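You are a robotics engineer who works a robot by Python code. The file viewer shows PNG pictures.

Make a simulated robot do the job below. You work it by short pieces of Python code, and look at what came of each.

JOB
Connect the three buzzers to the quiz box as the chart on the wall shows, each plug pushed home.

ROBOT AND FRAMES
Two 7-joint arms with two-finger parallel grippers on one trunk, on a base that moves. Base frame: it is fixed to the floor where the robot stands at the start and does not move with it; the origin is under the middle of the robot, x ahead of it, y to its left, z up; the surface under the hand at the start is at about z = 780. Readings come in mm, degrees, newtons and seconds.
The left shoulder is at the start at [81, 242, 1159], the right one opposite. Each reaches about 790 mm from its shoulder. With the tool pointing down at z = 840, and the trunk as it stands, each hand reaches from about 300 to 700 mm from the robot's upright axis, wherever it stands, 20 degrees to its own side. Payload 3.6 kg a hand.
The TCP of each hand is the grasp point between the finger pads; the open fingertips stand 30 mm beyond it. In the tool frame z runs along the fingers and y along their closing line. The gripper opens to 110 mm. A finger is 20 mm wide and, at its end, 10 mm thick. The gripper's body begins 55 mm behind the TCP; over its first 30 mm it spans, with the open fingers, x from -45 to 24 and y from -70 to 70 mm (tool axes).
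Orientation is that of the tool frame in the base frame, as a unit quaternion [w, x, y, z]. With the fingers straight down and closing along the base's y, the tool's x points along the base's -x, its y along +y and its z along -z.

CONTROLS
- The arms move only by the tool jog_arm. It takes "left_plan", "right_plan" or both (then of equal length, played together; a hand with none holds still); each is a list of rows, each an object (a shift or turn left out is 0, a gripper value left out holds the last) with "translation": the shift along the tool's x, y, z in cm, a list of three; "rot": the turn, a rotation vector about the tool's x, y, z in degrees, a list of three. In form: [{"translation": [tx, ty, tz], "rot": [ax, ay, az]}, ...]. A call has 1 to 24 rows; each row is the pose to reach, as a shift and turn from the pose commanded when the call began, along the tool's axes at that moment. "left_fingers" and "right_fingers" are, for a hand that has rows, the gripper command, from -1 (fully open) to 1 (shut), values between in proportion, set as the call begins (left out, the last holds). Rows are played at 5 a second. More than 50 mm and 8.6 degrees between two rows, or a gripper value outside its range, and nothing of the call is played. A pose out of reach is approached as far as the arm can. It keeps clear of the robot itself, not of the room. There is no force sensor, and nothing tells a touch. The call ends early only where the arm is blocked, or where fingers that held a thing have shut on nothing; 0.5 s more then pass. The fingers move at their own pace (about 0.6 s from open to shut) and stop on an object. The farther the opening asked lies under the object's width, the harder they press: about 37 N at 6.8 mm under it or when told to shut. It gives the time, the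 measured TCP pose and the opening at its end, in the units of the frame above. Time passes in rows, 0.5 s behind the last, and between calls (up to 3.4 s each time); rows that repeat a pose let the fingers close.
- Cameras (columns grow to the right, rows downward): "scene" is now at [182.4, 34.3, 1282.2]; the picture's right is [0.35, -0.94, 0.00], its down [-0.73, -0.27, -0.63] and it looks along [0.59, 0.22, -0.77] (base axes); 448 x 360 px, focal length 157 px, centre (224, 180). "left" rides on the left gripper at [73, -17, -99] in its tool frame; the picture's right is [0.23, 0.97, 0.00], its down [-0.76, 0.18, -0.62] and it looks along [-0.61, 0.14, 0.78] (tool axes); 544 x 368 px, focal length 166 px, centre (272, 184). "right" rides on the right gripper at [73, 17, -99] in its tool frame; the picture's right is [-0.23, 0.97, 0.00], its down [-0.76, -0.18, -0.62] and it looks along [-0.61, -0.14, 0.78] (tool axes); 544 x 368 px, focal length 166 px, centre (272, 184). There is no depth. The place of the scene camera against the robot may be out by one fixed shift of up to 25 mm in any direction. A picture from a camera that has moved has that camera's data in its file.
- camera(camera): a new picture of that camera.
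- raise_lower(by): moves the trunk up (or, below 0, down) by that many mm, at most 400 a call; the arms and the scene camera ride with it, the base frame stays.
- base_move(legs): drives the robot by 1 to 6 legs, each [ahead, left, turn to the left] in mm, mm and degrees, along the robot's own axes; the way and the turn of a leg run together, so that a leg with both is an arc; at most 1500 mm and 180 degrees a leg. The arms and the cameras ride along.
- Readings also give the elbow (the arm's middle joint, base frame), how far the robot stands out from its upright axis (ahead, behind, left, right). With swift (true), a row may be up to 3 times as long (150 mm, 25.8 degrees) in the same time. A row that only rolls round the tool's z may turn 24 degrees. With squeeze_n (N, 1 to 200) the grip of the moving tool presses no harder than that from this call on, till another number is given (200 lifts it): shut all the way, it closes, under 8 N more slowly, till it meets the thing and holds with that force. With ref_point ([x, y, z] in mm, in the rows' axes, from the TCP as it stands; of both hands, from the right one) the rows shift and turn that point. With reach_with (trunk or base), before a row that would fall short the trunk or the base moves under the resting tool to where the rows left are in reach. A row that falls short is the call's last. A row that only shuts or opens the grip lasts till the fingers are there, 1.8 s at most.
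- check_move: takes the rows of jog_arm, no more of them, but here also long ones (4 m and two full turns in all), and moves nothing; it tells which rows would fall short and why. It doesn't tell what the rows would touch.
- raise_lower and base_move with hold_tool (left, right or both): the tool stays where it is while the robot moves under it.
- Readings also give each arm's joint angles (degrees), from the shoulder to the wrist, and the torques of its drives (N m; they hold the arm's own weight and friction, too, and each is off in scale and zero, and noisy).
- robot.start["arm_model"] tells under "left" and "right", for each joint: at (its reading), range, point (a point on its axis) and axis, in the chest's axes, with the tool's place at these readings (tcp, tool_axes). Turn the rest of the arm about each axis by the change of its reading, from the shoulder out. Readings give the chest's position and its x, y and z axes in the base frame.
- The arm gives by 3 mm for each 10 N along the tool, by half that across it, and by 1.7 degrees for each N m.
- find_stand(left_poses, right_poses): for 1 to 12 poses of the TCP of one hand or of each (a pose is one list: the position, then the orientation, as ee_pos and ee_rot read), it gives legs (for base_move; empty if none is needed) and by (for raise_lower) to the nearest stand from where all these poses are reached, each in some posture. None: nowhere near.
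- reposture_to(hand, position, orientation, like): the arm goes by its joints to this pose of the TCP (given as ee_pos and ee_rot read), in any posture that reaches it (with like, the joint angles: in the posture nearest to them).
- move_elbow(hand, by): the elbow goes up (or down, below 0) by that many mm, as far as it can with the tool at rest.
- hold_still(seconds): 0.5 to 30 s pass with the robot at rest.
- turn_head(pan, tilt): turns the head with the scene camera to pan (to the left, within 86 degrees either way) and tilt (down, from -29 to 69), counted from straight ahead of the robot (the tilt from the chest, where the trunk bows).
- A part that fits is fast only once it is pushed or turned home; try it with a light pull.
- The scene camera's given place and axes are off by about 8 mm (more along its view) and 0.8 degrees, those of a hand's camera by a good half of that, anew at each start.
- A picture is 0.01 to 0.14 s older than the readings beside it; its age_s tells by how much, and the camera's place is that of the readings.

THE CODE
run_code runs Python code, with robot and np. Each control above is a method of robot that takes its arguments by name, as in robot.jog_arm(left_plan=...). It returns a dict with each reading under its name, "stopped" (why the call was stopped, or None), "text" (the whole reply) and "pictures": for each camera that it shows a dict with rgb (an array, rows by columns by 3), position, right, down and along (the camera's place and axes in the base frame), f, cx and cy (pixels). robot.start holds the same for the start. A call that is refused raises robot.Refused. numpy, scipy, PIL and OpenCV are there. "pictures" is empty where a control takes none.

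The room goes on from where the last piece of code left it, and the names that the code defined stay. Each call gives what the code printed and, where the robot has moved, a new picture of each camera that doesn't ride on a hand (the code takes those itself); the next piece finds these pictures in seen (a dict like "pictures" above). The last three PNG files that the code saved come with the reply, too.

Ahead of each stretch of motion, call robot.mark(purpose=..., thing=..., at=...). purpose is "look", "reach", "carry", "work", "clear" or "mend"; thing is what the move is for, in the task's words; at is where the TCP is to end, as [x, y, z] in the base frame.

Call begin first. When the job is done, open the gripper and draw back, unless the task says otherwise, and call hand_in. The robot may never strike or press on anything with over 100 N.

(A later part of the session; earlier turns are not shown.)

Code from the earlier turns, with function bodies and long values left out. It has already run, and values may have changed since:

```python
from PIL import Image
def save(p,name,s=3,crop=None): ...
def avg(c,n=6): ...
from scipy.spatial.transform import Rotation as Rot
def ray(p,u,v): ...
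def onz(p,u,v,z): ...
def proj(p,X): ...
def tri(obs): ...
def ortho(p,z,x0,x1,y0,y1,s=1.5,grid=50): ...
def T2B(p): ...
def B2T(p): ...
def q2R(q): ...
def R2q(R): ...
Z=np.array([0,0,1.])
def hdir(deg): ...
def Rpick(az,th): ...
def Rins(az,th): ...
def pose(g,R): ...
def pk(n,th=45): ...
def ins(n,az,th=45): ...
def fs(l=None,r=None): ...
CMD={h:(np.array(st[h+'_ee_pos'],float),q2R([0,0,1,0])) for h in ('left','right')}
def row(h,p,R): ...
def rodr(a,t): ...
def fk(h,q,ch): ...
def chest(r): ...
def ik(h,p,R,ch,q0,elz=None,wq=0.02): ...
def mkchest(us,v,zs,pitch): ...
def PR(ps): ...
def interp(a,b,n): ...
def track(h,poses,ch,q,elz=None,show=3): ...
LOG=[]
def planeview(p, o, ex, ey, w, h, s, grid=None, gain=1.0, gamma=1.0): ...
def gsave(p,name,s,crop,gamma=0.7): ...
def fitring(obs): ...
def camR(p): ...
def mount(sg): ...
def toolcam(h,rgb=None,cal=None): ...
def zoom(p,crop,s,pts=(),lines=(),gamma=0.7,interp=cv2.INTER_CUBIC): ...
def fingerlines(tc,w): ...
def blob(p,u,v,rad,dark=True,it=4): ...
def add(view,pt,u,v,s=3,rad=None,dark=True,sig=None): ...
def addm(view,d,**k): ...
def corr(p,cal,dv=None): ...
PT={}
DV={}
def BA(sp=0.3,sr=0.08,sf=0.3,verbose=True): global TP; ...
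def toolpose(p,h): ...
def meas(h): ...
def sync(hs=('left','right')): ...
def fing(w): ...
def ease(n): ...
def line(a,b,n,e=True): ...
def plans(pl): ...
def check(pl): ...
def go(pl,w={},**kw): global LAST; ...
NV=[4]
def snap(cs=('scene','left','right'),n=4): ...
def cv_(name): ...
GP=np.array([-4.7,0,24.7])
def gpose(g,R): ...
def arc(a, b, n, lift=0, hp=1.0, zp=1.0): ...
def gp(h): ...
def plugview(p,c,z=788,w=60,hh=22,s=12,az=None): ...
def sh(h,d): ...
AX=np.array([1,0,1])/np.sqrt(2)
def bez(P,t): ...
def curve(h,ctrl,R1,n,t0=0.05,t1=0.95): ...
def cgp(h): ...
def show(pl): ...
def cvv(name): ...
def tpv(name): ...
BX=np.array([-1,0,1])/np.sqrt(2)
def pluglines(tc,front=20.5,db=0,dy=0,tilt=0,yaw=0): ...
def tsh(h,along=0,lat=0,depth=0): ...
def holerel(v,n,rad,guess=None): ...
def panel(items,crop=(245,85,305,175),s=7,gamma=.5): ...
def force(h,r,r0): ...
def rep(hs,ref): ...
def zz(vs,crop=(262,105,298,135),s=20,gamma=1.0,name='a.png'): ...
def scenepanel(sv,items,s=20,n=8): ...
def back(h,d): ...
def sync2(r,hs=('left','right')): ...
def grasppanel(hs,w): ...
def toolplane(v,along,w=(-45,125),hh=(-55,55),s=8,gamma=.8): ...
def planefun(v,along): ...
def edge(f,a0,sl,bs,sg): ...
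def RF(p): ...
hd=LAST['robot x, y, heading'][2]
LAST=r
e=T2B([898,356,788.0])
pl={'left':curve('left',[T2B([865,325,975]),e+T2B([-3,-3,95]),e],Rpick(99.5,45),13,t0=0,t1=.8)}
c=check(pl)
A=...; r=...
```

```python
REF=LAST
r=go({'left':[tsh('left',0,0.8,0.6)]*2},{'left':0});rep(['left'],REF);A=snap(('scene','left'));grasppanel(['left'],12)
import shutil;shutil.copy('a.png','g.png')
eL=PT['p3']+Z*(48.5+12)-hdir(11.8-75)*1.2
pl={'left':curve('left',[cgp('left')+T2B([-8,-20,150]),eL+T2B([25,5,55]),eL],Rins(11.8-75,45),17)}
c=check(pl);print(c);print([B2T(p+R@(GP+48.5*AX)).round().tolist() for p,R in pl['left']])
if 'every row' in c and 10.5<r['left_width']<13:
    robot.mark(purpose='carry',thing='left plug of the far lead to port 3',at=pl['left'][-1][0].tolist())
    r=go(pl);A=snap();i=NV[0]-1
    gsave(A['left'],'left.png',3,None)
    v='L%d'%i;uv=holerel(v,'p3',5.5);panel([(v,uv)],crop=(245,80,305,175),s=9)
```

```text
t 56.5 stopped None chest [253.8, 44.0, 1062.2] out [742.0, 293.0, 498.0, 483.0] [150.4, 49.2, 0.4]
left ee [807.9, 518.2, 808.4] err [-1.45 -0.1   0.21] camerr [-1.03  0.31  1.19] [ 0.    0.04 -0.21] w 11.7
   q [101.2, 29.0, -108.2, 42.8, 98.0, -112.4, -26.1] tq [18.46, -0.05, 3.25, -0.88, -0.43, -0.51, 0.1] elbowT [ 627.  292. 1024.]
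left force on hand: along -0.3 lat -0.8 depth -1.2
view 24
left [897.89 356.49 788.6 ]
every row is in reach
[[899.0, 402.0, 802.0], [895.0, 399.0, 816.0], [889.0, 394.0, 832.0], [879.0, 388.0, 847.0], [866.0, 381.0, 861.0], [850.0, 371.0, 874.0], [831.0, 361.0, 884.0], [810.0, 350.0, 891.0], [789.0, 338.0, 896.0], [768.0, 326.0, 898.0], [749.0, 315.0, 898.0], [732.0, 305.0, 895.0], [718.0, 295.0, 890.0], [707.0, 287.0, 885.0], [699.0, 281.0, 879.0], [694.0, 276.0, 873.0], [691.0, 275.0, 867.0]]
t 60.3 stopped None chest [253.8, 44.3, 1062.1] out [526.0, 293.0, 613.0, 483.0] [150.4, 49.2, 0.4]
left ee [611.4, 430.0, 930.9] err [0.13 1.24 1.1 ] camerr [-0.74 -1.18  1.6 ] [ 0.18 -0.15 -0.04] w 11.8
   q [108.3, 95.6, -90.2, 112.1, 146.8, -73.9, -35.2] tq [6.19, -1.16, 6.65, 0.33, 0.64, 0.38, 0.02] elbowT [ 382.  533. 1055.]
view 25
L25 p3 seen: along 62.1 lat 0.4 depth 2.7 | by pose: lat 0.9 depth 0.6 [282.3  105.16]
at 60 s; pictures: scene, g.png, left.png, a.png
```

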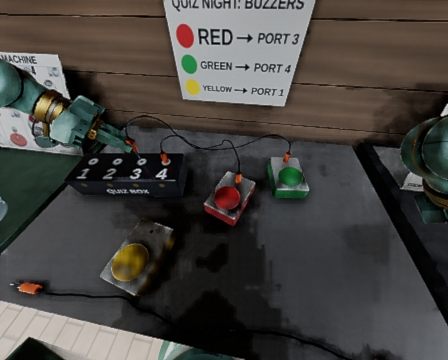

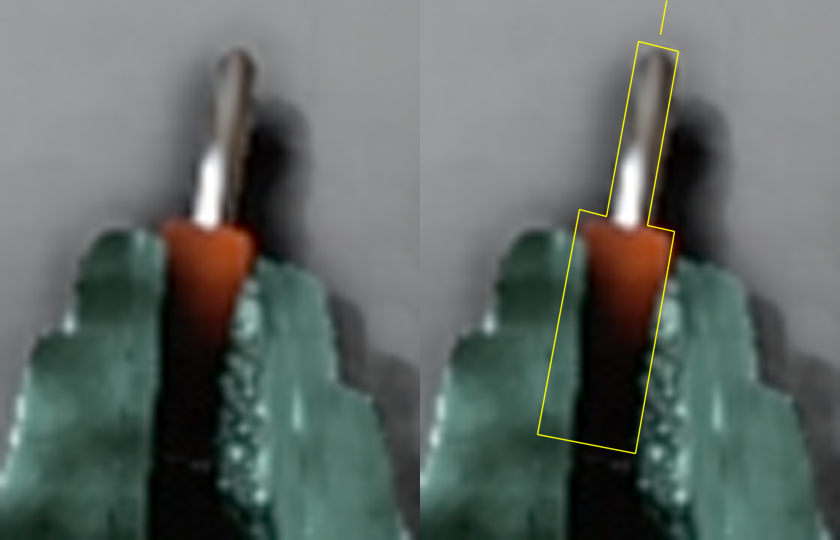

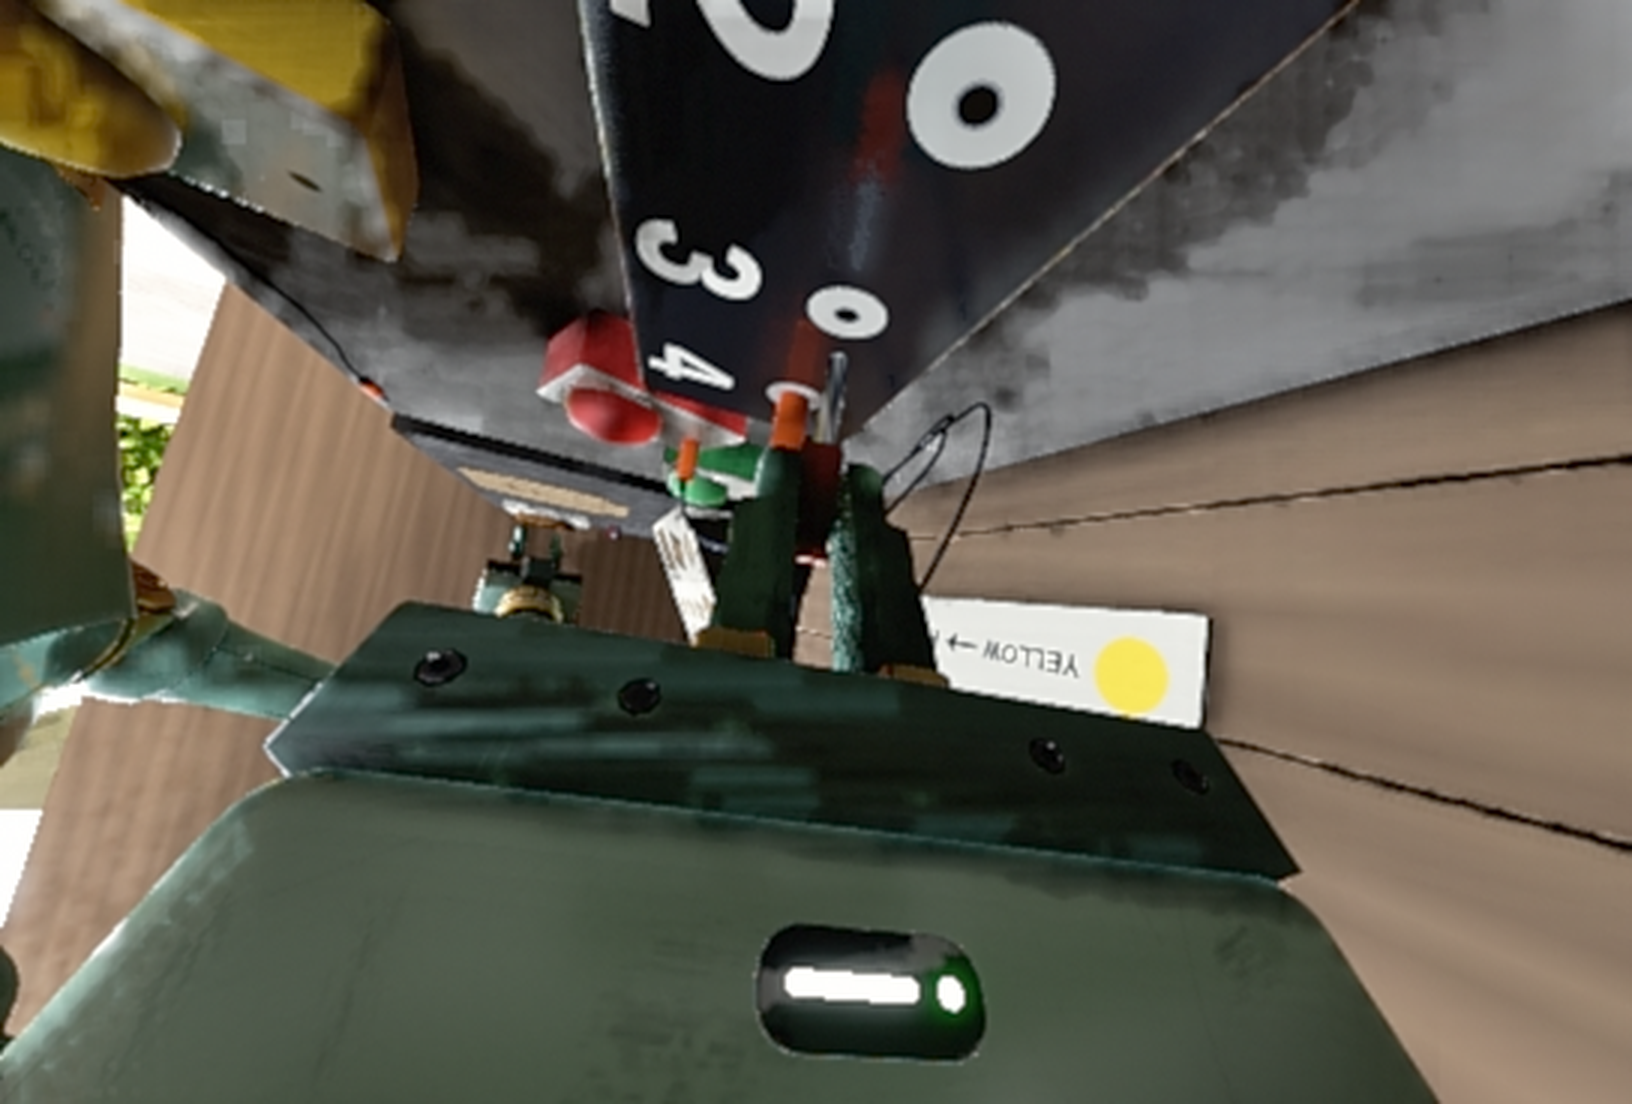

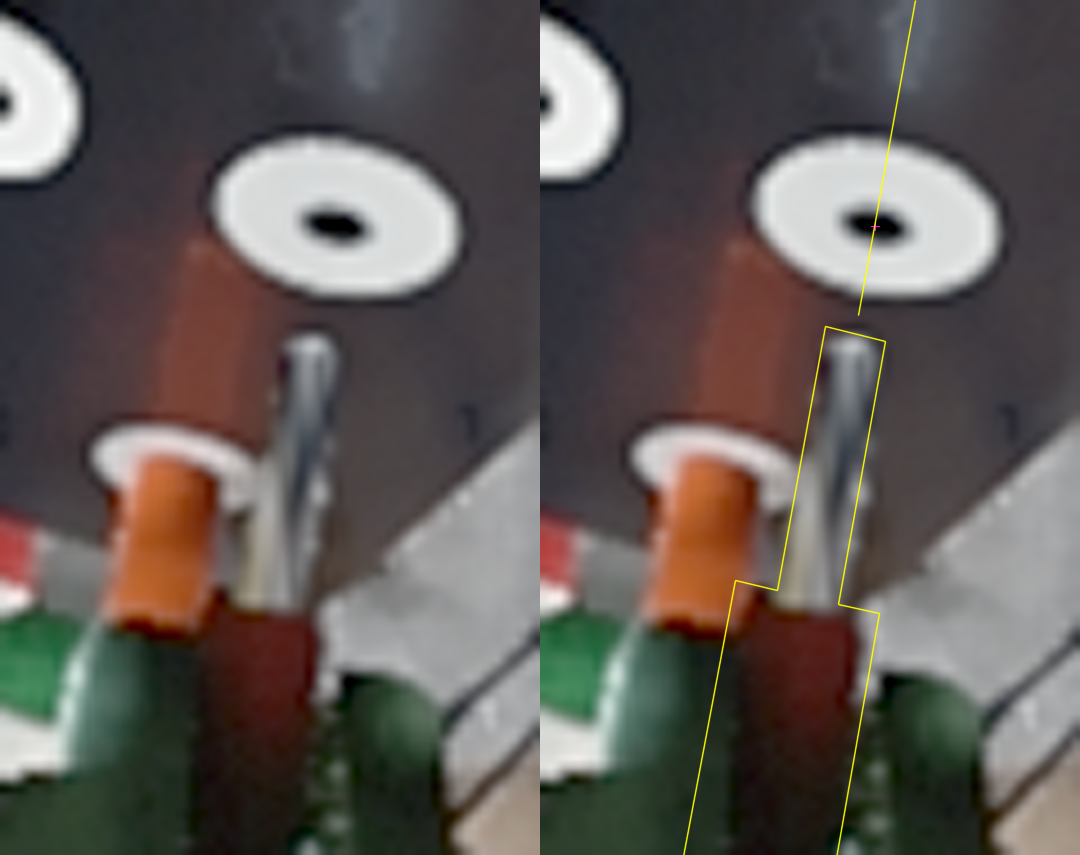

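```python
add('L25','p3',847,315,rad=5.5);add('L25','p2',978,105,rad=11);add('L25','ys',305,182,sig=.5);add('L25','chBL',1210,617);add('L25','chY',1131,675)
BA(sp=0.8,sr=0.15,verbose=('p1','p3','ys'))
for v,n in (('L7','p4'),('L25','p3')):
    p,R=tpv(v);d=R.T@(PT[n]-p)-GP;print(v,'hole: along',d@AX,'lat',d[1],'depth',d@BX)
scenepanel('S25',[('left','p3')])
```

```text
chi2 108.70464793798914 dof 238
scene [11.75 -7.08 12.95 -0.55  0.03  0.25  0.18] [1.45 1.74 1.74 0.2  0.16 0.14 0.3 ]
left [ 1.06 -1.43  0.88 -0.04 -0.34 -0.65  0.02] [0.24 0.32 0.4  0.12 0.08 0.08 0.21]
right [-3.81 -1.6  -5.77  0.2  -0.14 -0.22 -0.2 ] [0.26 0.37 0.45 0.14 0.1  0.08 0.24]
p1 [573.43 540.19 855.31] [671.78 411.51] [0.46 0.56 0.65]
p3 [621.18 408.85 855.5 ] [691.66 273.18] [0.37 0.41 0.5 ]
ys [467.5  273.75 825.39] [513.6  172.37] [0.44 0.52 0.61]
L7 hole: along 62.27331543835374 lat -0.23288053393984545 depth 3.2686622750811942
L25 hole: along 61.66772691707327 lat 0.3784355621359736 depth 2.0725128475123933
at 60 s; pictures: b.png
```

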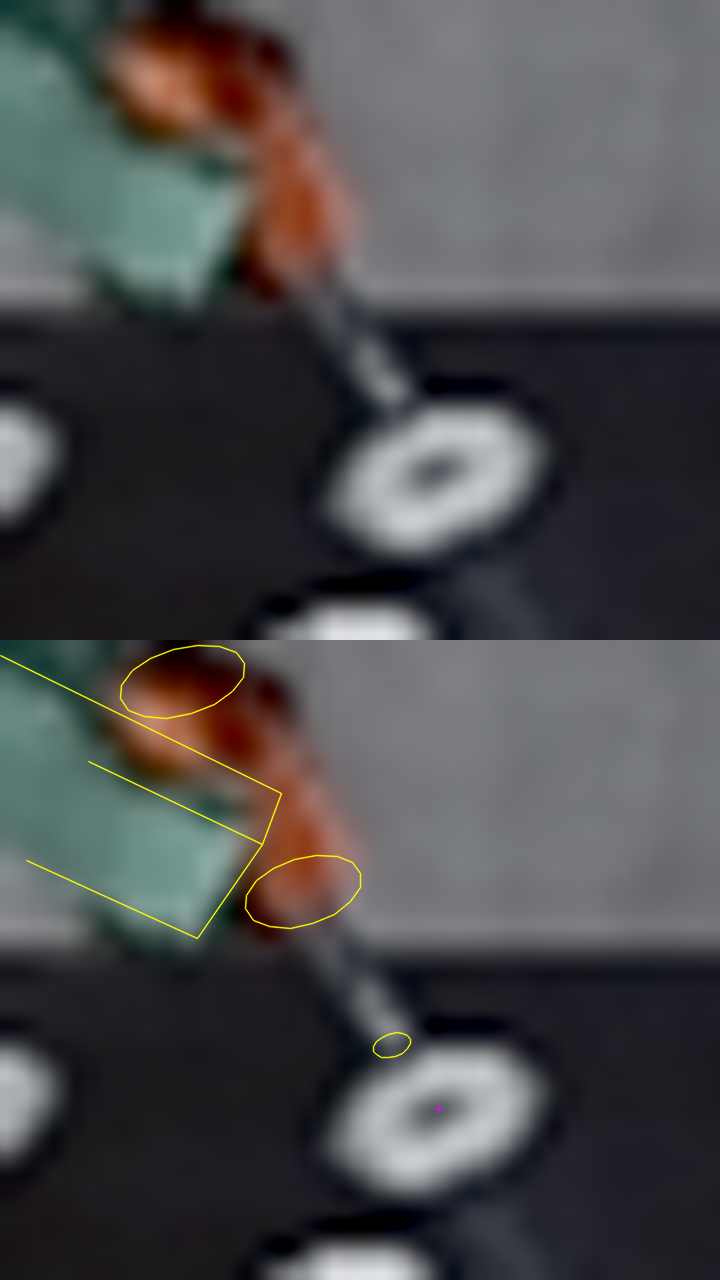

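```python
REF=LAST
robot.mark(purpose='work',thing='push the plug into port 3',at=tsh('left',42)[0].tolist())
pl={'left':[tsh('left',a,l,0) for a,l in ((3.5,.4),(8.5,.6),(12.5,.6),(16,.6),(19.5,.6))]}
r=go(pl);rep(pl,REF);A=snap(('scene','left'));i=NV[0]-1
holerel('L%d'%i,'p3',0)
zz([['L10','L%d'%i]],crop=(262,104,298,140))
```

```text
t 61.6 stopped None chest [253.9, 44.2, 1062.1] out [526.0, 293.0, 614.0, 483.0] [150.4, 49.2, 0.4]
left ee [611.8, 428.8, 910.9] err [-0.01 -0.23  0.6 ] camerr [-0.79 -0.23  0.94] [ 0.08 -0.13 -0.15] w 11.8
   q [106.3, 95.5, -92.2, 111.9, 145.6, -70.3, -38.9] tq [6.29, -0.24, 6.93, 0.14, 0.32, 0.27, 0.07] elbowT [ 382.  536. 1058.]
left force on hand: along 0.4 lat -0.5 depth 1.9
view 26
L26 p3 seen: along 41.6 lat -0.0 depth 1.6 | by pose: lat -0.0 depth 1.6 [278.38 124.97]
at 62 s; pictures: scene, a.png
```

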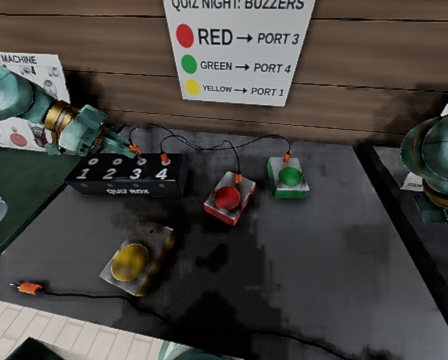

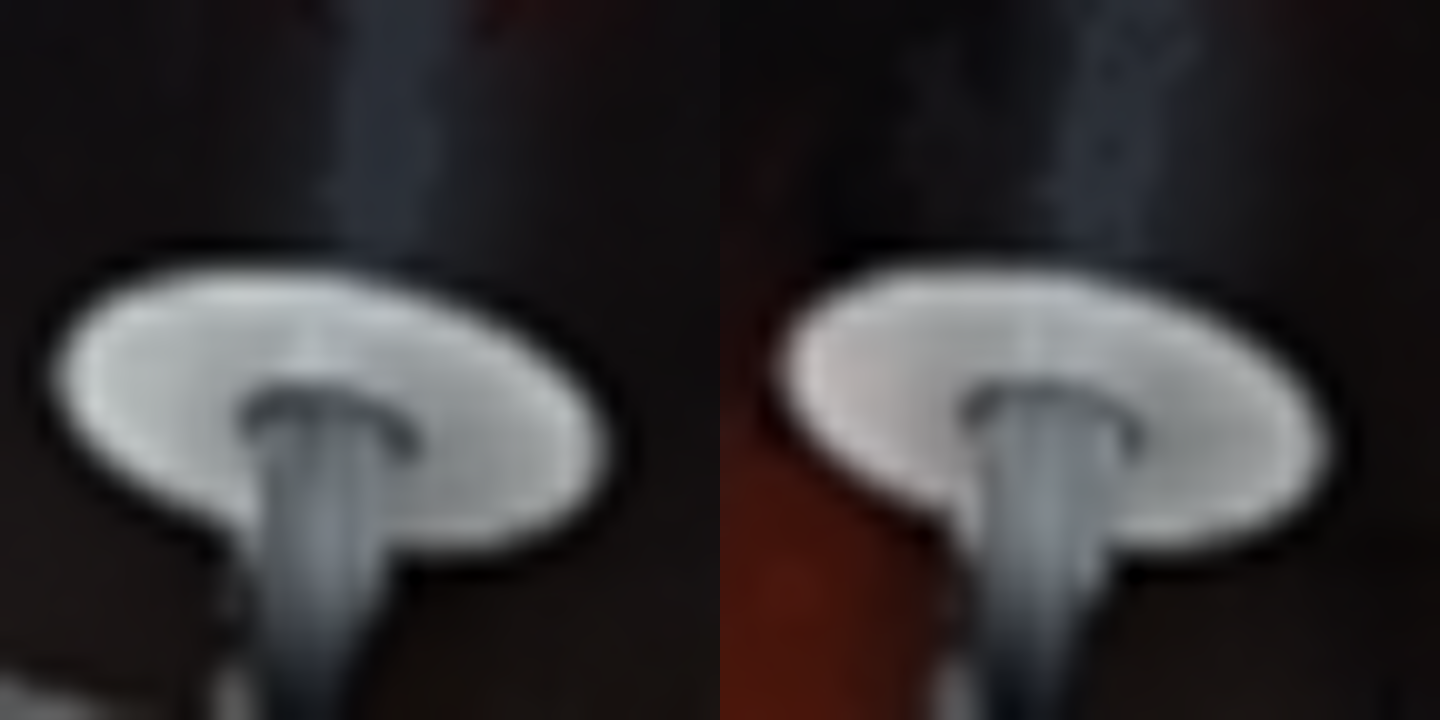

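```python
pl={'left':line(CMD['left'],tsh('left',31),6)}
r=go(pl);rep(pl,REF);A=snap(('scene','left'));i=NV[0]-1
holerel('L%d'%i,'p3',0)
over=(r['left_ee_pos'][2]+meas('left')[0][2])/2-CMD['left'][0][2]-0.8;print('over',over)
if 4<over<9.5:
    robot.mark(purpose='work',thing='light pull on the plug in port 3',at=tsh('left',-over-2.5)[0].tolist())
    pl={'left':line(CMD['left'],tsh('left',-over-2.5),3)}
    r=go(pl);rep(pl,REF);A=snap(('scene','left'));holerel('L%d'%(i+1),'p3',0)
zz([['L%d'%i,'L%d'%(NV[0]-1)]],crop=(250,120,305,175),s=14,gamma=.6)
```

```text
t 63.2 stopped None chest [253.2, 43.1, 1062.4] out [525.0, 293.0, 613.0, 484.0] [150.4, 49.2, 0.4]
left ee [610.8, 429.4, 885.5] err [-1.01  0.37  6.2 ] camerr [-1.97  0.83  7.25] [-0.41 -0.49  0.02] w 11.8
   q [103.5, 95.1, -94.6, 111.2, 144.8, -65.2, -44.7] tq [-0.27, -0.32, 0.83, 0.52, -1.29, -1.04, -0.03] elbowT [ 385.  533. 1056.]
left force on hand: along -16.8 lat -0.4 depth -0.7
view 27
L27 p3 seen: along 17.1 lat 0.5 depth 2.8 | by pose: lat 0.5 depth 2.8 [274.11 150.97]
over 5.9275985240937645
t 64.0 stopped None chest [254.8, 43.9, 1061.6] out [526.0, 293.0, 614.0, 483.0] [150.4, 49.1, 0.4]
left ee [611.3, 429.1, 885.8] err [-0.51  0.07 -1.92] camerr [ 0.23  0.24 -0.31] [ 0.12  0.09 -0.11] w 11.8
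   q [103.6, 95.1, -94.0, 111.6, 144.3, -66.1, -43.3] tq [8.32, 0.08, 8.22, 0.45, 0.55, 0.85, -0.02] elbowT [ 385.  533. 1056.]
left force on hand: along 3.3 lat -1.8 depth 1.1
view 28
L28 p3 seen: along 17.7 lat -1.0 depth 1.6 | by pose: lat -1.0 depth 1.6 [272.81 149.64]
at 64 s; pictures: scene, a.png
```

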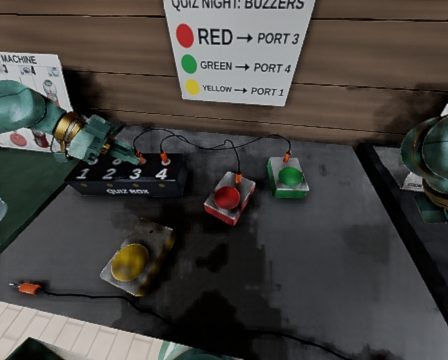

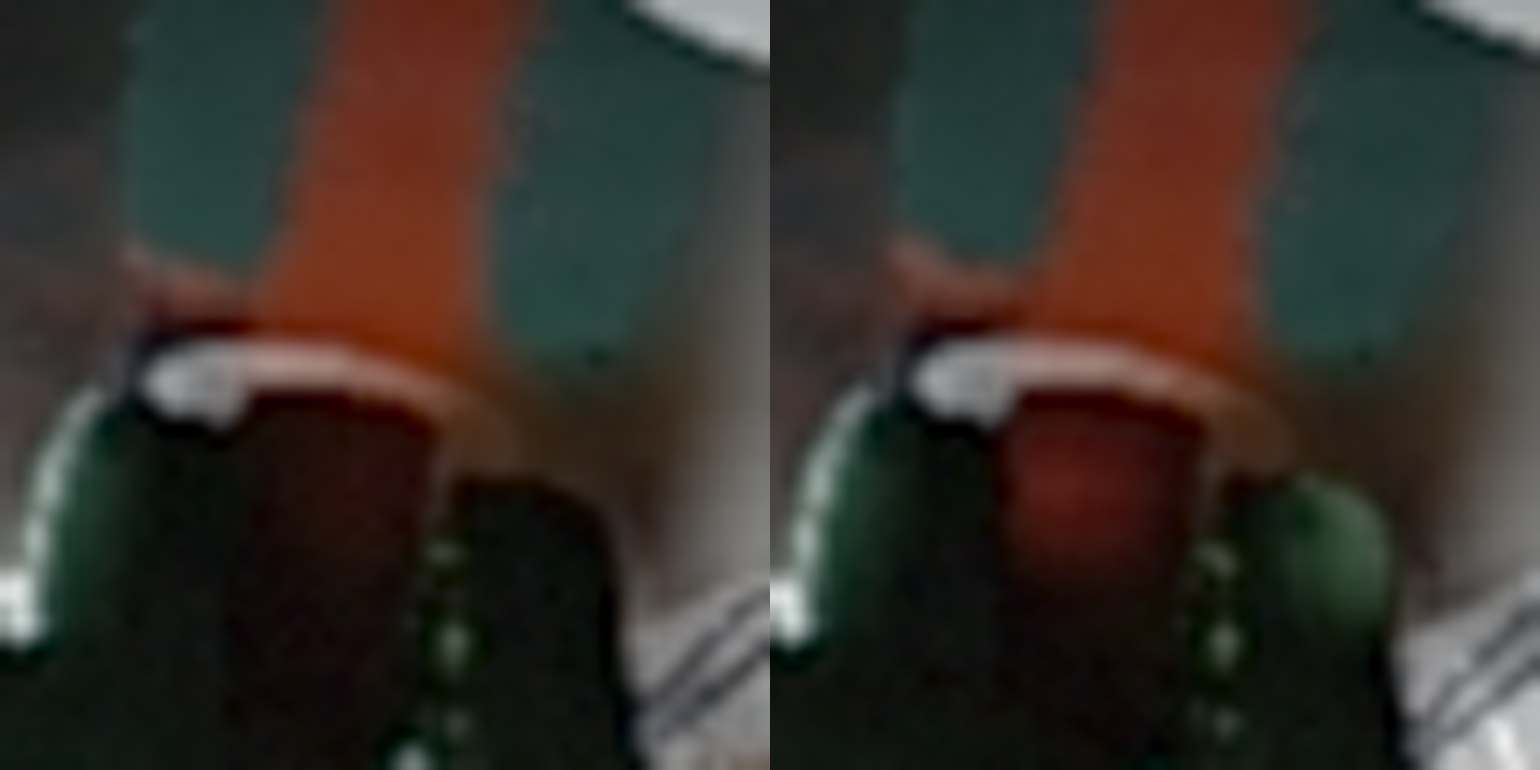

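```python
hd=LAST['robot x, y, heading'][2]
e=RF([485,425,955]);print(B2T(e))
robot.mark(purpose='clear',thing='plug in port 3',at=gpose(e,Rpick(hd+90,45))[0].tolist())
r=go({'left':[tsh('left',1.6)]},{'left':32})
pl={'left':curve('left',[back('left',110),e+T2B([-12,8,8]),e],Rpick(hd+90,45),18,t0=.12,t1=1)}
show(pl);c=check(pl);print(c)
q=track('left',pl['left'],chest(LAST),np.array(LAST['left_joint angles']),show=3)
print([B2T(p+R@[-45,0,-55]).round().tolist() for p,R in pl['left']])
```

```text
[716.7  338.06 955.  ]
t 64.9 stopped None chest [254.5, 43.8, 1061.9] out [526.0, 293.0, 614.0, 483.0] [150.4, 49.2, 0.4]
left ee [611.3, 430.8, 886.5] err [-0.51  1.77  0.38] camerr [-0.88 -0.35  1.58] [ 0.11  0.02 -0.18] w 31.7
   q [103.5, 95.1, -93.9, 111.5, 144.4, -66.3, -43.3] tq [6.09, 0.35, 6.45, 0.71, 0.53, 0.42, 0.1] elbowT [ 385.  533. 1056.]
left
  gp [690. 282. 879.] tip [690. 282. 831.] step 10 0.0
  gp [688. 290. 888.] tip [688. 290. 839.] step 12 0.0
  gp [687. 299. 897.] tip [687. 301. 849.] step 13 3.5
  gp [686. 307. 907.] tip [686. 314. 859.] step 13 4.8
  gp [686. 315. 916.] tip [686. 327. 869.] step 13 5.4
  gp [686. 323. 925.] tip [686. 338. 879.] step 12 5.9
  gp [687. 329. 933.] tip [688. 349. 889.] step 10 6.3
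  gp [690. 334. 940.] tip [690. 359. 899.] step 9 6.6
  gp [692. 338. 946.] tip [694. 367. 907.] step 7 6.8
  gp [695. 340. 950.] tip [698. 374. 916.] step 6 6.9
  gp [699. 342. 953.] tip [702. 379. 923.] step 5 6.9
  gp [702. 342. 955.] tip [706. 383. 930.] step 5 6.8
  gp [706. 342. 957.] tip [711. 385. 936.] step 5 6.6
  gp [709. 341. 957.] tip [715. 387. 941.] step 4 6.3
  gp [712. 341. 957.] tip [719. 387. 945.] step 4 5.9
  gp [714. 340. 956.] tip [722. 387. 949.] step 4 5.5
  gp [715. 339. 956.] tip [724. 386. 952.] step 3 4.9
  gp [717. 338. 955.] tip [726. 386. 955.] step 3 4.2
every row is in reach
left [106.  97. -90. 110. 146. -76. -38.] err 0.0 elb [ 375.  533. 1057.]
left [109.  93. -82. 110. 142. -97. -22.] err 0.0 elb [ 395.  529. 1061.]
left [ 114.   85.  -79.  111.  141. -121.   -6.] err 0.0 elb [ 437.  516. 1070.]
left [ 121.   75.  -86.  112.  144. -144.   11.] err 0.0 elb [ 482.  493. 1086.]
left [ 130.   66. -102.  114.  148. -158.   24.] err 0.0 elb [ 515.  466. 1112.]
left [ 137.   58. -117.  116.  148. -163.   31.] err 0.0 elb [ 537.  438. 1140.]
[[683.0, 309.0, 964.0], [681.0, 317.0, 973.0], [680.0, 321.0, 984.0], [680.0, 322.0, 995.0], [680.0, 322.0, 1005.0], [681.0, 321.0, 1014.0], [682.0, 318.0, 1022.0], [684.0, 313.0, 1027.0], [687.0, 307.0, 1029.0], [689.0, 300.0, 1030.0], [692.0, 293.0, 1028.0], [694.0, 285.0, 1024.0], [696.0, 278.0, 1018.0], [698.0, 272.0, 1012.0], [699.0, 266.0, 1004.0], [700.0, 261.0, 997.0], [700.0, 258.0, 989.0], [700.0, 255.0, 983.0]]
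at 65 s; pictures: scene
```

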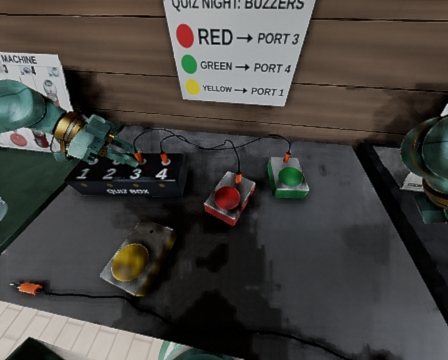

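```python
e=RF([475,415,955])
pl={'left':curve('left',[back('left',110),e+T2B([-8,8,5]),e],Rpick(hd+90,26),15,t0=.14,t1=1)}
c=check(pl);print(c);print([B2T(p+R@GP).round().tolist() for p,R in pl['left']])
if 'every row' in c:
    r=go(pl)
    if r['stopped'] is None:
        robot.mark(purpose='reach',thing='both plugs of the near lead',at=gpose(T2B([377,383,788]),Rpick(101.8,45))[0].tolist())
        r=robot.base_move(legs=[[-244,10,11.0]]);LOG.append(r);LAST=r;print(r['robot x, y, heading'],r['stopped'])
        sync2(r);A=snap()
        for c in ('scene','left','right'): save(A[c],c+'.png',3)
```

```text
every row is in reach
[[690.0, 283.0, 881.0], [688.0, 293.0, 892.0], [686.0, 303.0, 903.0], [685.0, 313.0, 914.0], [684.0, 321.0, 925.0], [685.0, 328.0, 934.0], [687.0, 332.0, 941.0], [689.0, 335.0, 947.0], [692.0, 336.0, 951.0], [695.0, 336.0, 954.0], [698.0, 335.0, 956.0], [700.0, 334.0, 956.0], [702.0, 333.0, 956.0], [704.0, 331.0, 956.0], [705.0, 330.0, 955.0]]
t 68.4 stopped None chest [254.9, 43.9, 1061.2] out [531.0, 293.0, 588.0, 483.0] [150.4, 49.2, 0.4]
left ee [622.9, 461.3, 978.7] err [ 0.36  0.4  -0.56] camerr [ 0.48 -0.73 -0.11] [ 0.11 -0.03 -0.14] w 31.7
   q [133.8, 66.8, -105.2, 114.2, 145.4, -149.1, 12.4] tq [10.68, -3.84, 6.42, -0.57, -0.3, -0.36, -0.01] elbowT [ 509.  471. 1119.]
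[-89.9, 25.1, 11.0] None
left gp [395.   461.45 955.44] diff [1.23 0.3  0.38]
right gp [ 380.75 -278.03  905.47] diff [-0.07 -0.58  1.77]
view 29
at 70 s; pictures: scene, scene.png, left.png, right.png
```

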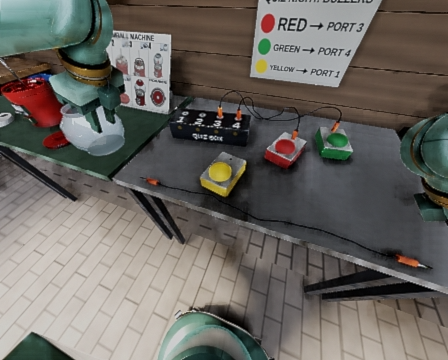

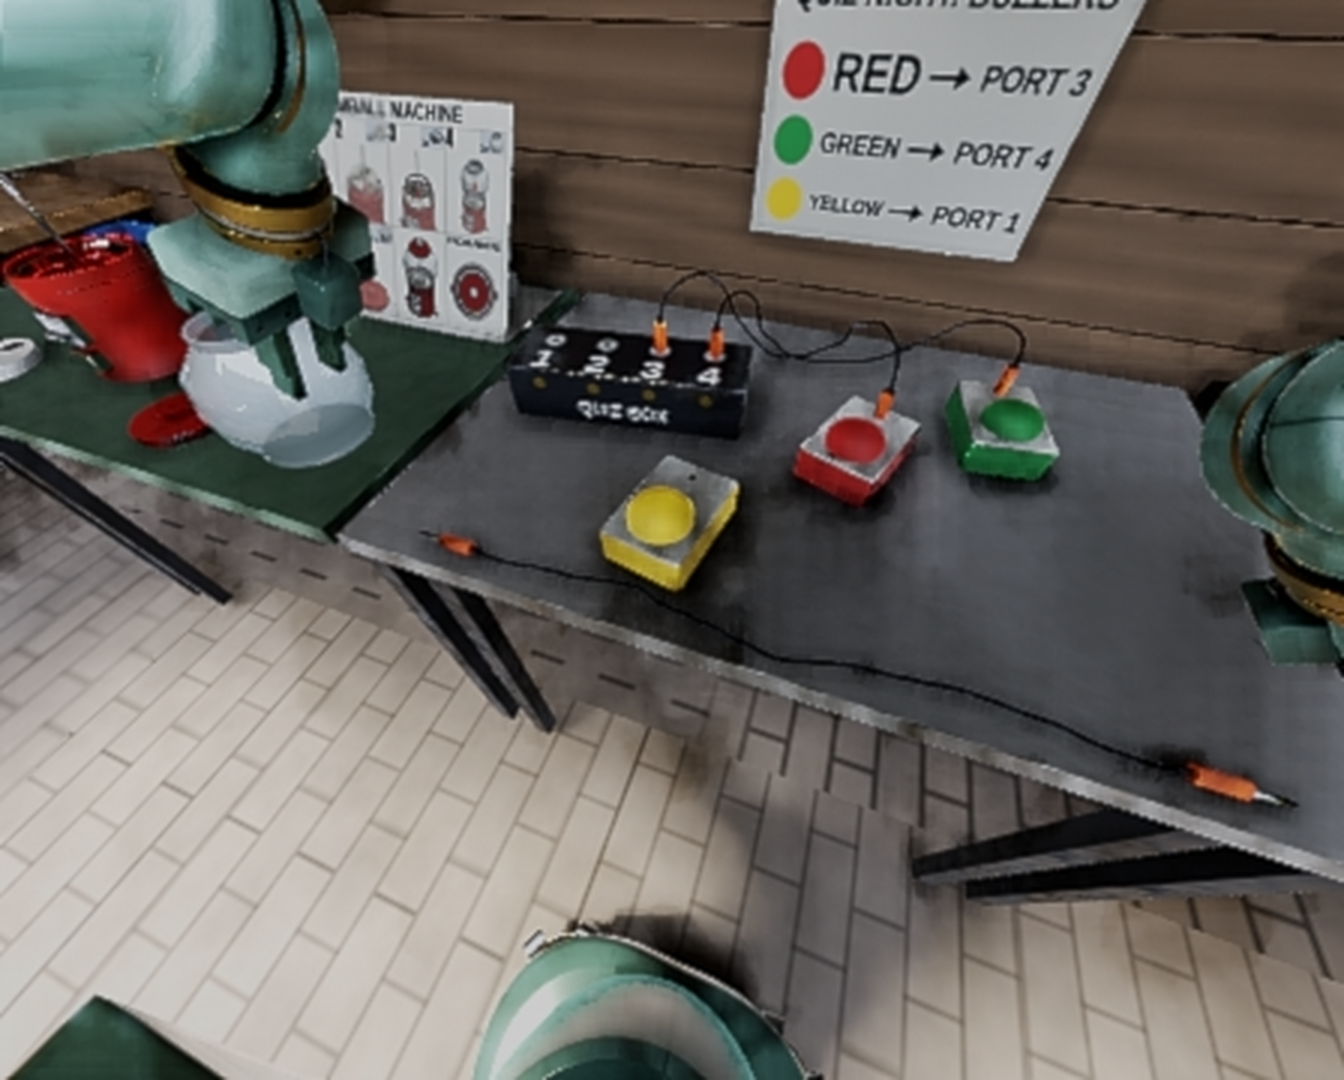

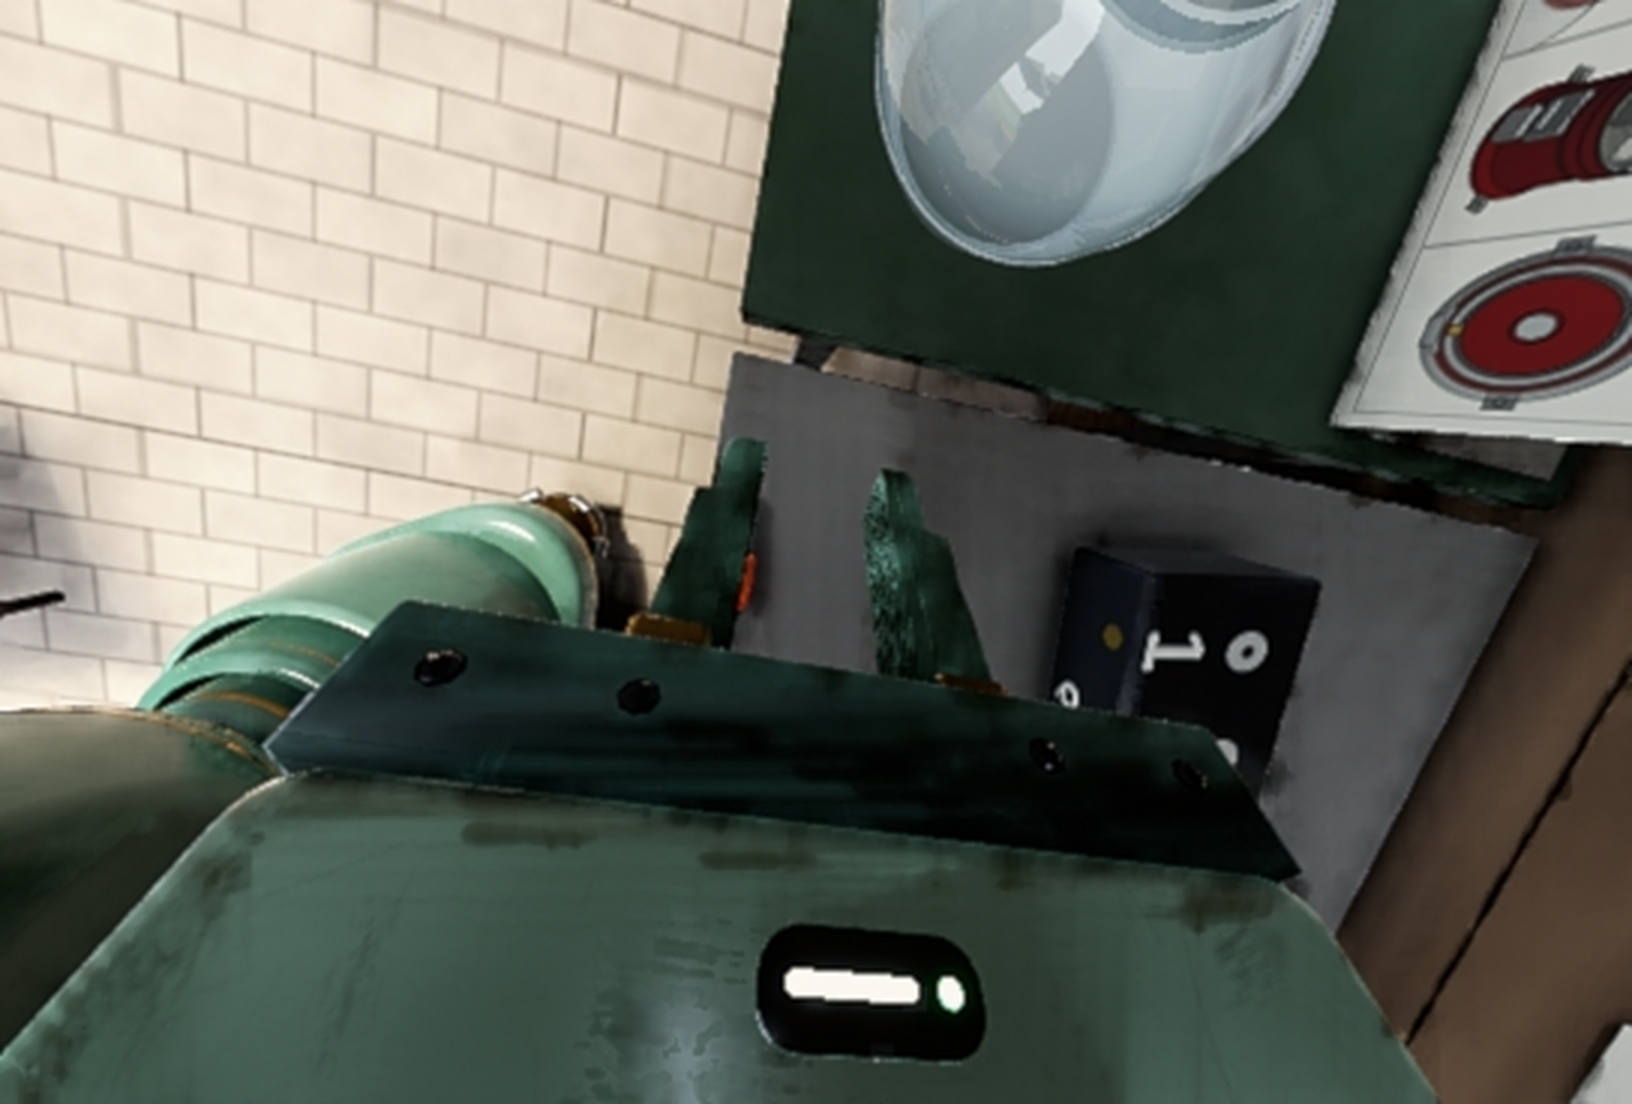

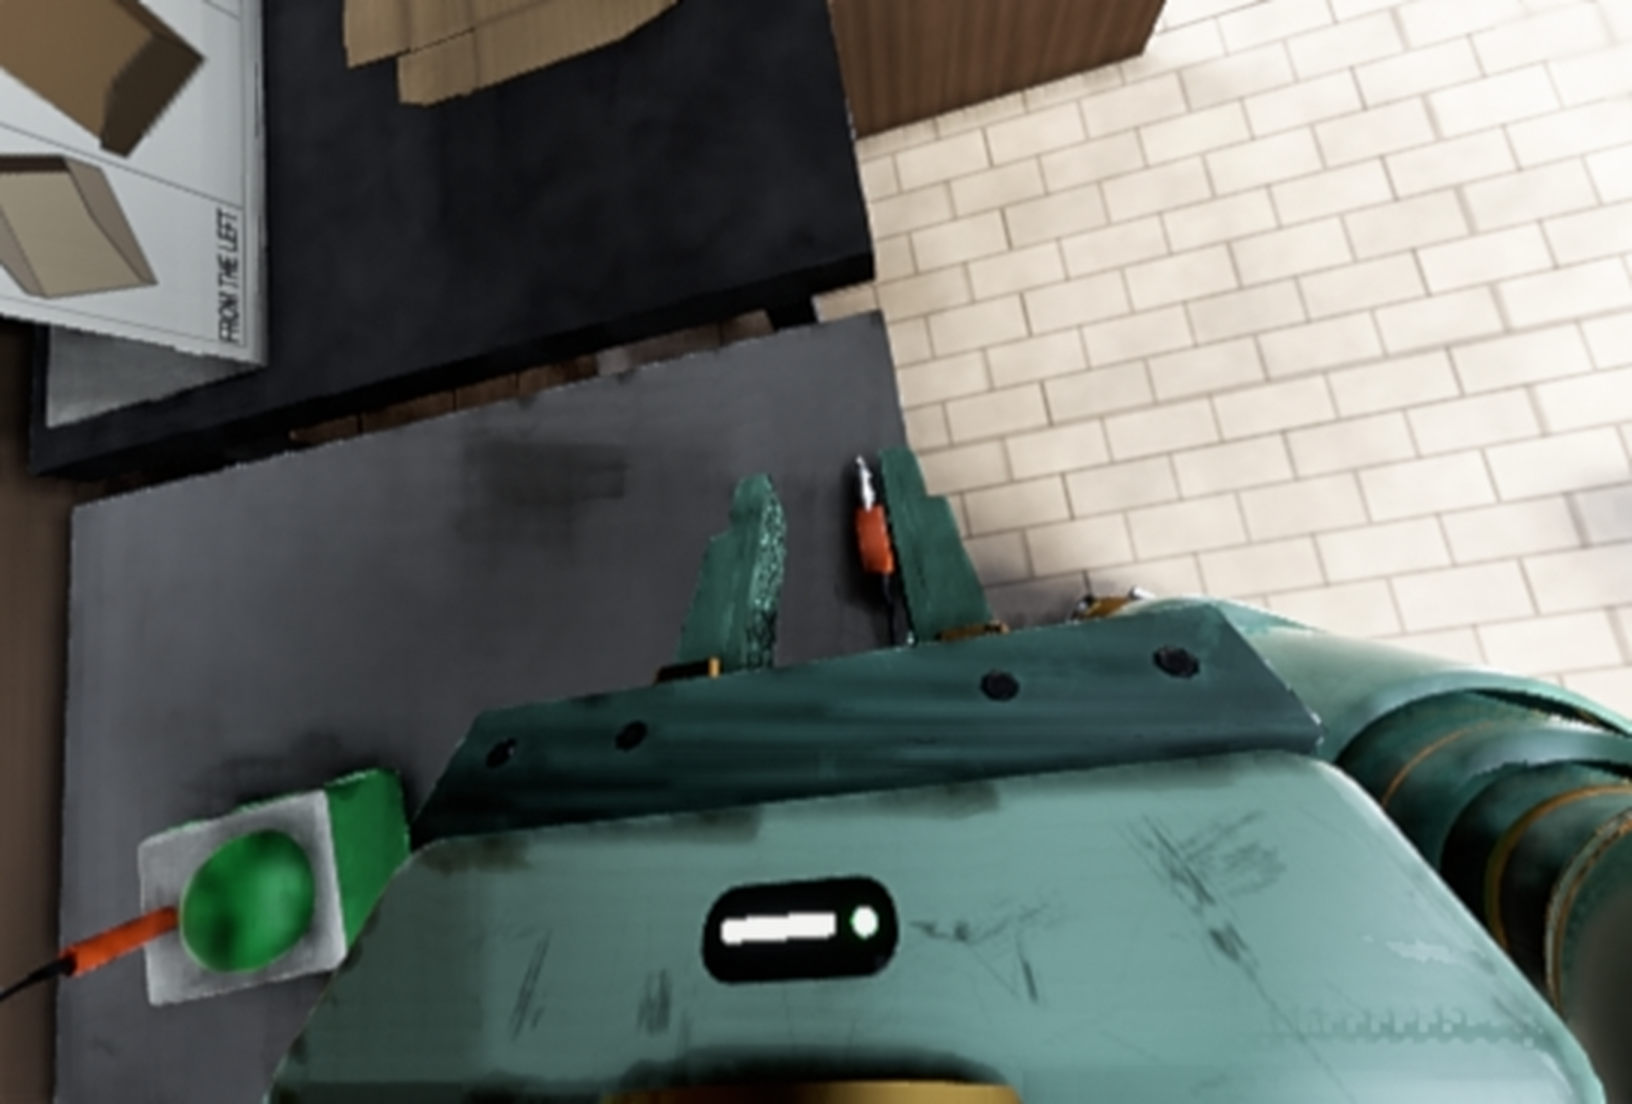

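```python
add('R29','nearR',875,540,sig=.5);add('R29','cNR',880,310);add('R29','cFR',73,507);add('L29','cNL',735,352);add('L29','p1',1247,652,rad=3.5,sig=.4);add('L29','cFL',1537,539)
BA(sp=0.8,sr=0.15,verbose=('p1','ys','nearL','nearR'));print(DV['L29'],DV['R29'])
Image.fromarray(np.vstack([plugview(cvv('L0'),T2B([377,390,788]),hh=16),plugview(cvv('L2'),T2B([377,390,788]),hh=16),plugview(cvv('R29'),T2B([373,-290,788]),hh=16)])).save('a.png')
eL=T2B([376.8,382.5,787.6]);eR=T2B([372.7,-279,788.0])
pl={'left':curve('left',[T2B([382,400,915]),eL+Z*60,eL],Rpick(101.8,45),10,t0=0,t1=.9),
    'right':curve('right',[eR+Z*70,eR],Rpick(-78.2,45),10,t0=0,t1=.8)}
print(check(pl))
for h,n,az in (('left','p1',-30),('right','ys',70)):
    q=track(h,pl[h],chest(LAST),np.array(LAST[h+'_joint angles']),show=5)
    q=track(h,interp(pl[h][-1],gpose(PT[n]+Z*60,Rins(11.8+az,45)),9),chest(LAST),q,show=3)
```

```text
chi2 115.57389680159872 dof 250
scene [11.7  -7.24 12.86 -0.56  0.02  0.27  0.19] [1.42 1.72 1.72 0.2  0.15 0.14 0.3 ]
left [ 1.09 -1.42  0.86 -0.05 -0.35 -0.62  0.05] [0.23 0.31 0.4  0.11 0.08 0.07 0.21]
right [-3.8  -1.58 -5.79  0.21 -0.15 -0.21 -0.18] [0.25 0.36 0.45 0.13 0.09 0.08 0.24]
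nearL [290.21 454.36 786.84] [377.   385.41] [0.96 0.86 1.23]
nearR [ 422.33 -200.07  788.26] [ 372.49 -282.2 ] [0.79 0.91 1.48]
p1 [573.66 540.29 855.42] [672.02 411.56] [0.44 0.53 0.61]
ys [467.5  273.96 825.35] [513.65 172.57] [0.42 0.49 0.61]
[-0.21 -0.8  -0.17 -0.08 -0.03  0.02] [-0.17  0.04  0.03 -0.01  0.06 -0.05]
every row is in reach
left [ 126.   54. -114.  122.  137. -144.   31.] err 0.0 elb [ 239.  520. 1114.]
left [ 112.   43. -119.  117.  125. -141.   41.] err 0.0 elb [ 285.  479. 1066.]
left [ 107.   55.  -96.  103.  112. -117.   19.] err 0.0 elb [ 243.  523. 1056.]
left [102.  57. -82.  85. 109. -90.   5.] err 0.0 elb [ 234.  530. 1047.]
left [ 96.  52. -70.  64. 113. -65.  -6.] err 0.0 elb [ 251.  514. 1030.]
right [ 129.   37. -128.  120.  133. -132.   35.] err 0.0 elb [ 280. -367. 1144.]
right [ 118.   36. -128.  117.  123. -129.   36.] err 0.0 elb [ 295. -364. 1095.]
right [ 114.   32. -106.  108.  123. -112.   29.] err 0.0 elb [ 310. -339. 1086.]
right [105.  24. -89.  98. 112. -90.  23.] err 0.0 elb [ 329. -299. 1051.]
right [ 94.  11. -78.  85.  94. -62.  17.] err 0.0 elb [ 338. -233.  999.]
at 70 s; pictures: scene, a.png
```

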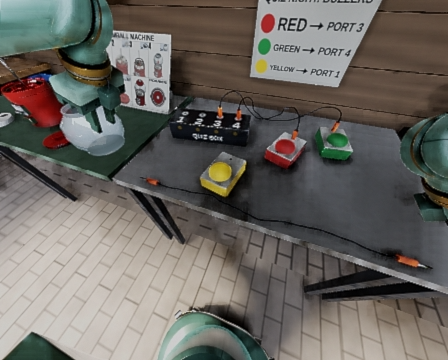

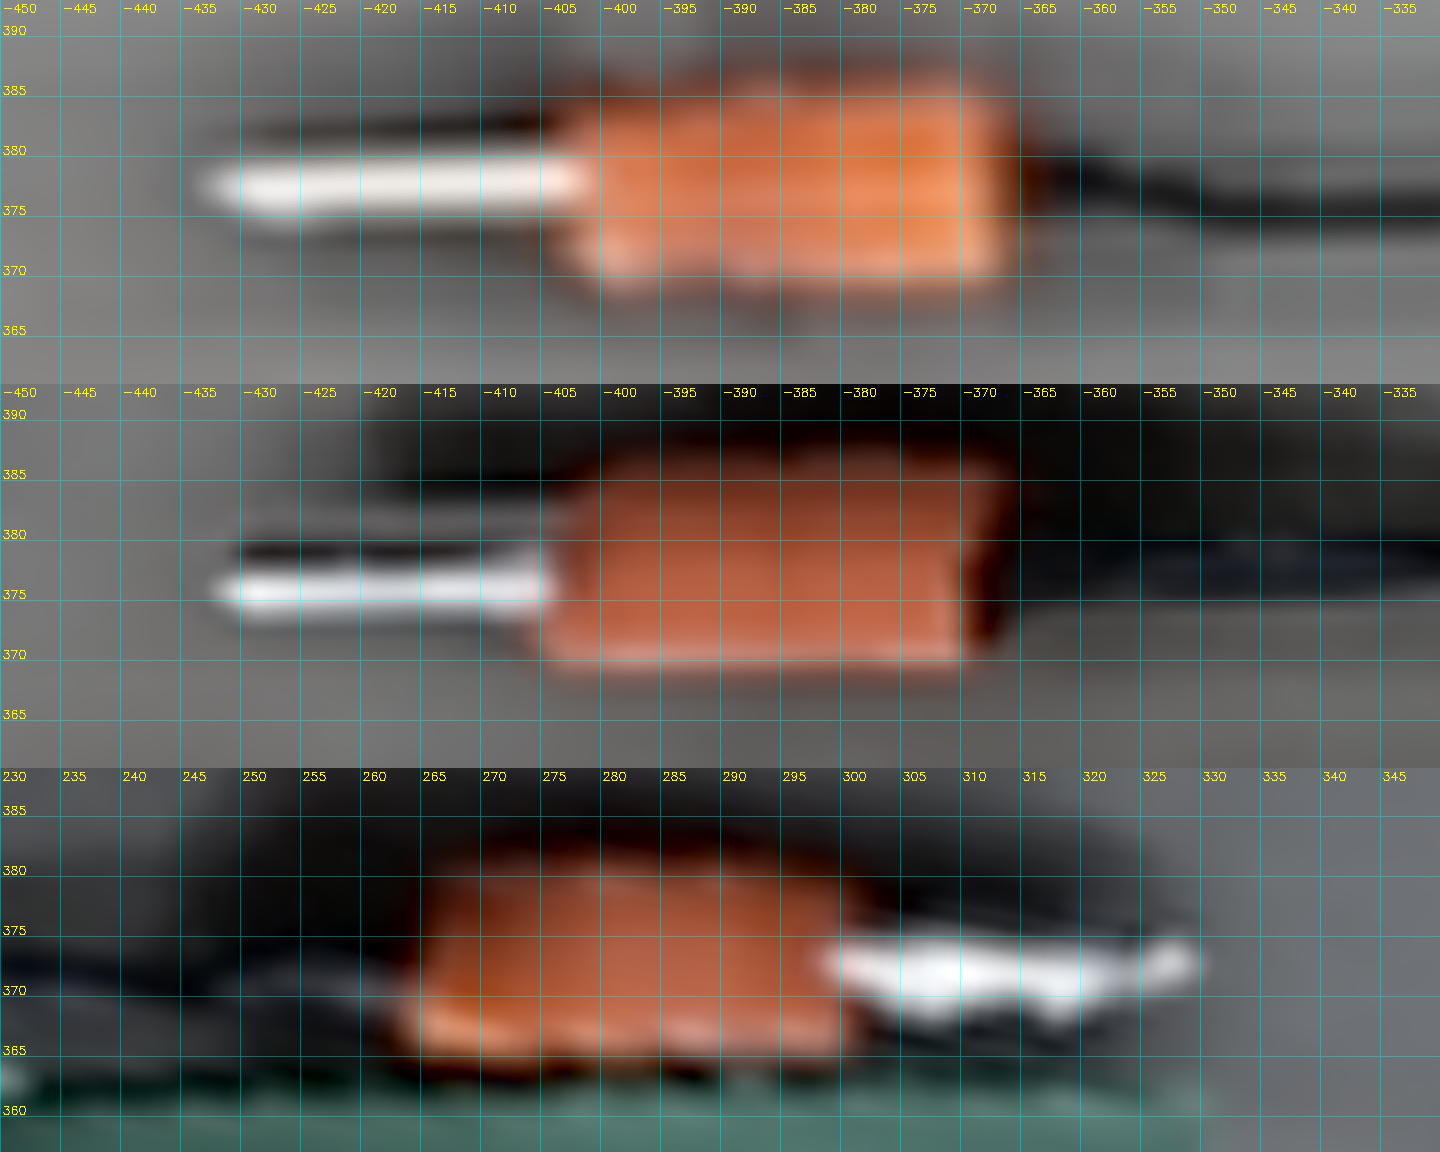

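```python
eL=T2B([377.5,382.3,787.8]);eR=T2B([372.6,-279.2,788.2])
pl={'left':curve('left',[T2B([382,400,915]),eL+Z*60,eL],Rpick(102.3,45),10,t0=0,t1=.9),
    'right':curve('right',[eR+Z*70,eR],Rpick(-78.2,45),10,t0=0,t1=.8)}
r=go(pl);A=snap();grasppanel(['left','right'],32)
```

```text
t 72.8 stopped None chest [7.7, 47.2, 1061.0] out [520.0, 309.0, 504.0, 482.0] [-89.5, 25.2, 11.0]
left ee [294.7, 435.3, 807.8] err [ 0.34 -2.3  -0.79] camerr [-1.08 -1.03 -0.08] [ 0.18  0.22 -0.14] w 31.7
   q [115.1, 41.3, -123.4, 117.4, 124.3, -135.9, 39.0] tq [12.43, -1.4, 4.91, 0.39, -0.11, -0.2, -0.01] elbowT [ 291.  472. 1078.]
right ee [418.8, -183.9, 809.2] err [-0.13 -0.64  0.21] camerr [-1.52 -2.01  0.66] [ 0.1   0.05 -0.31] w 31.8
   q [118.7, 36.2, -127.8, 117.3, 123.2, -129.0, 36.7] tq [12.62, 0.92, 4.78, -0.44, -0.25, -0.32, 0.06] elbowT [ 296. -366. 1096.]
view 30
left [376.2  381.59 787.78]
right [ 370.61 -280.82  788.83]
at 73 s; pictures: scene, a.png
```

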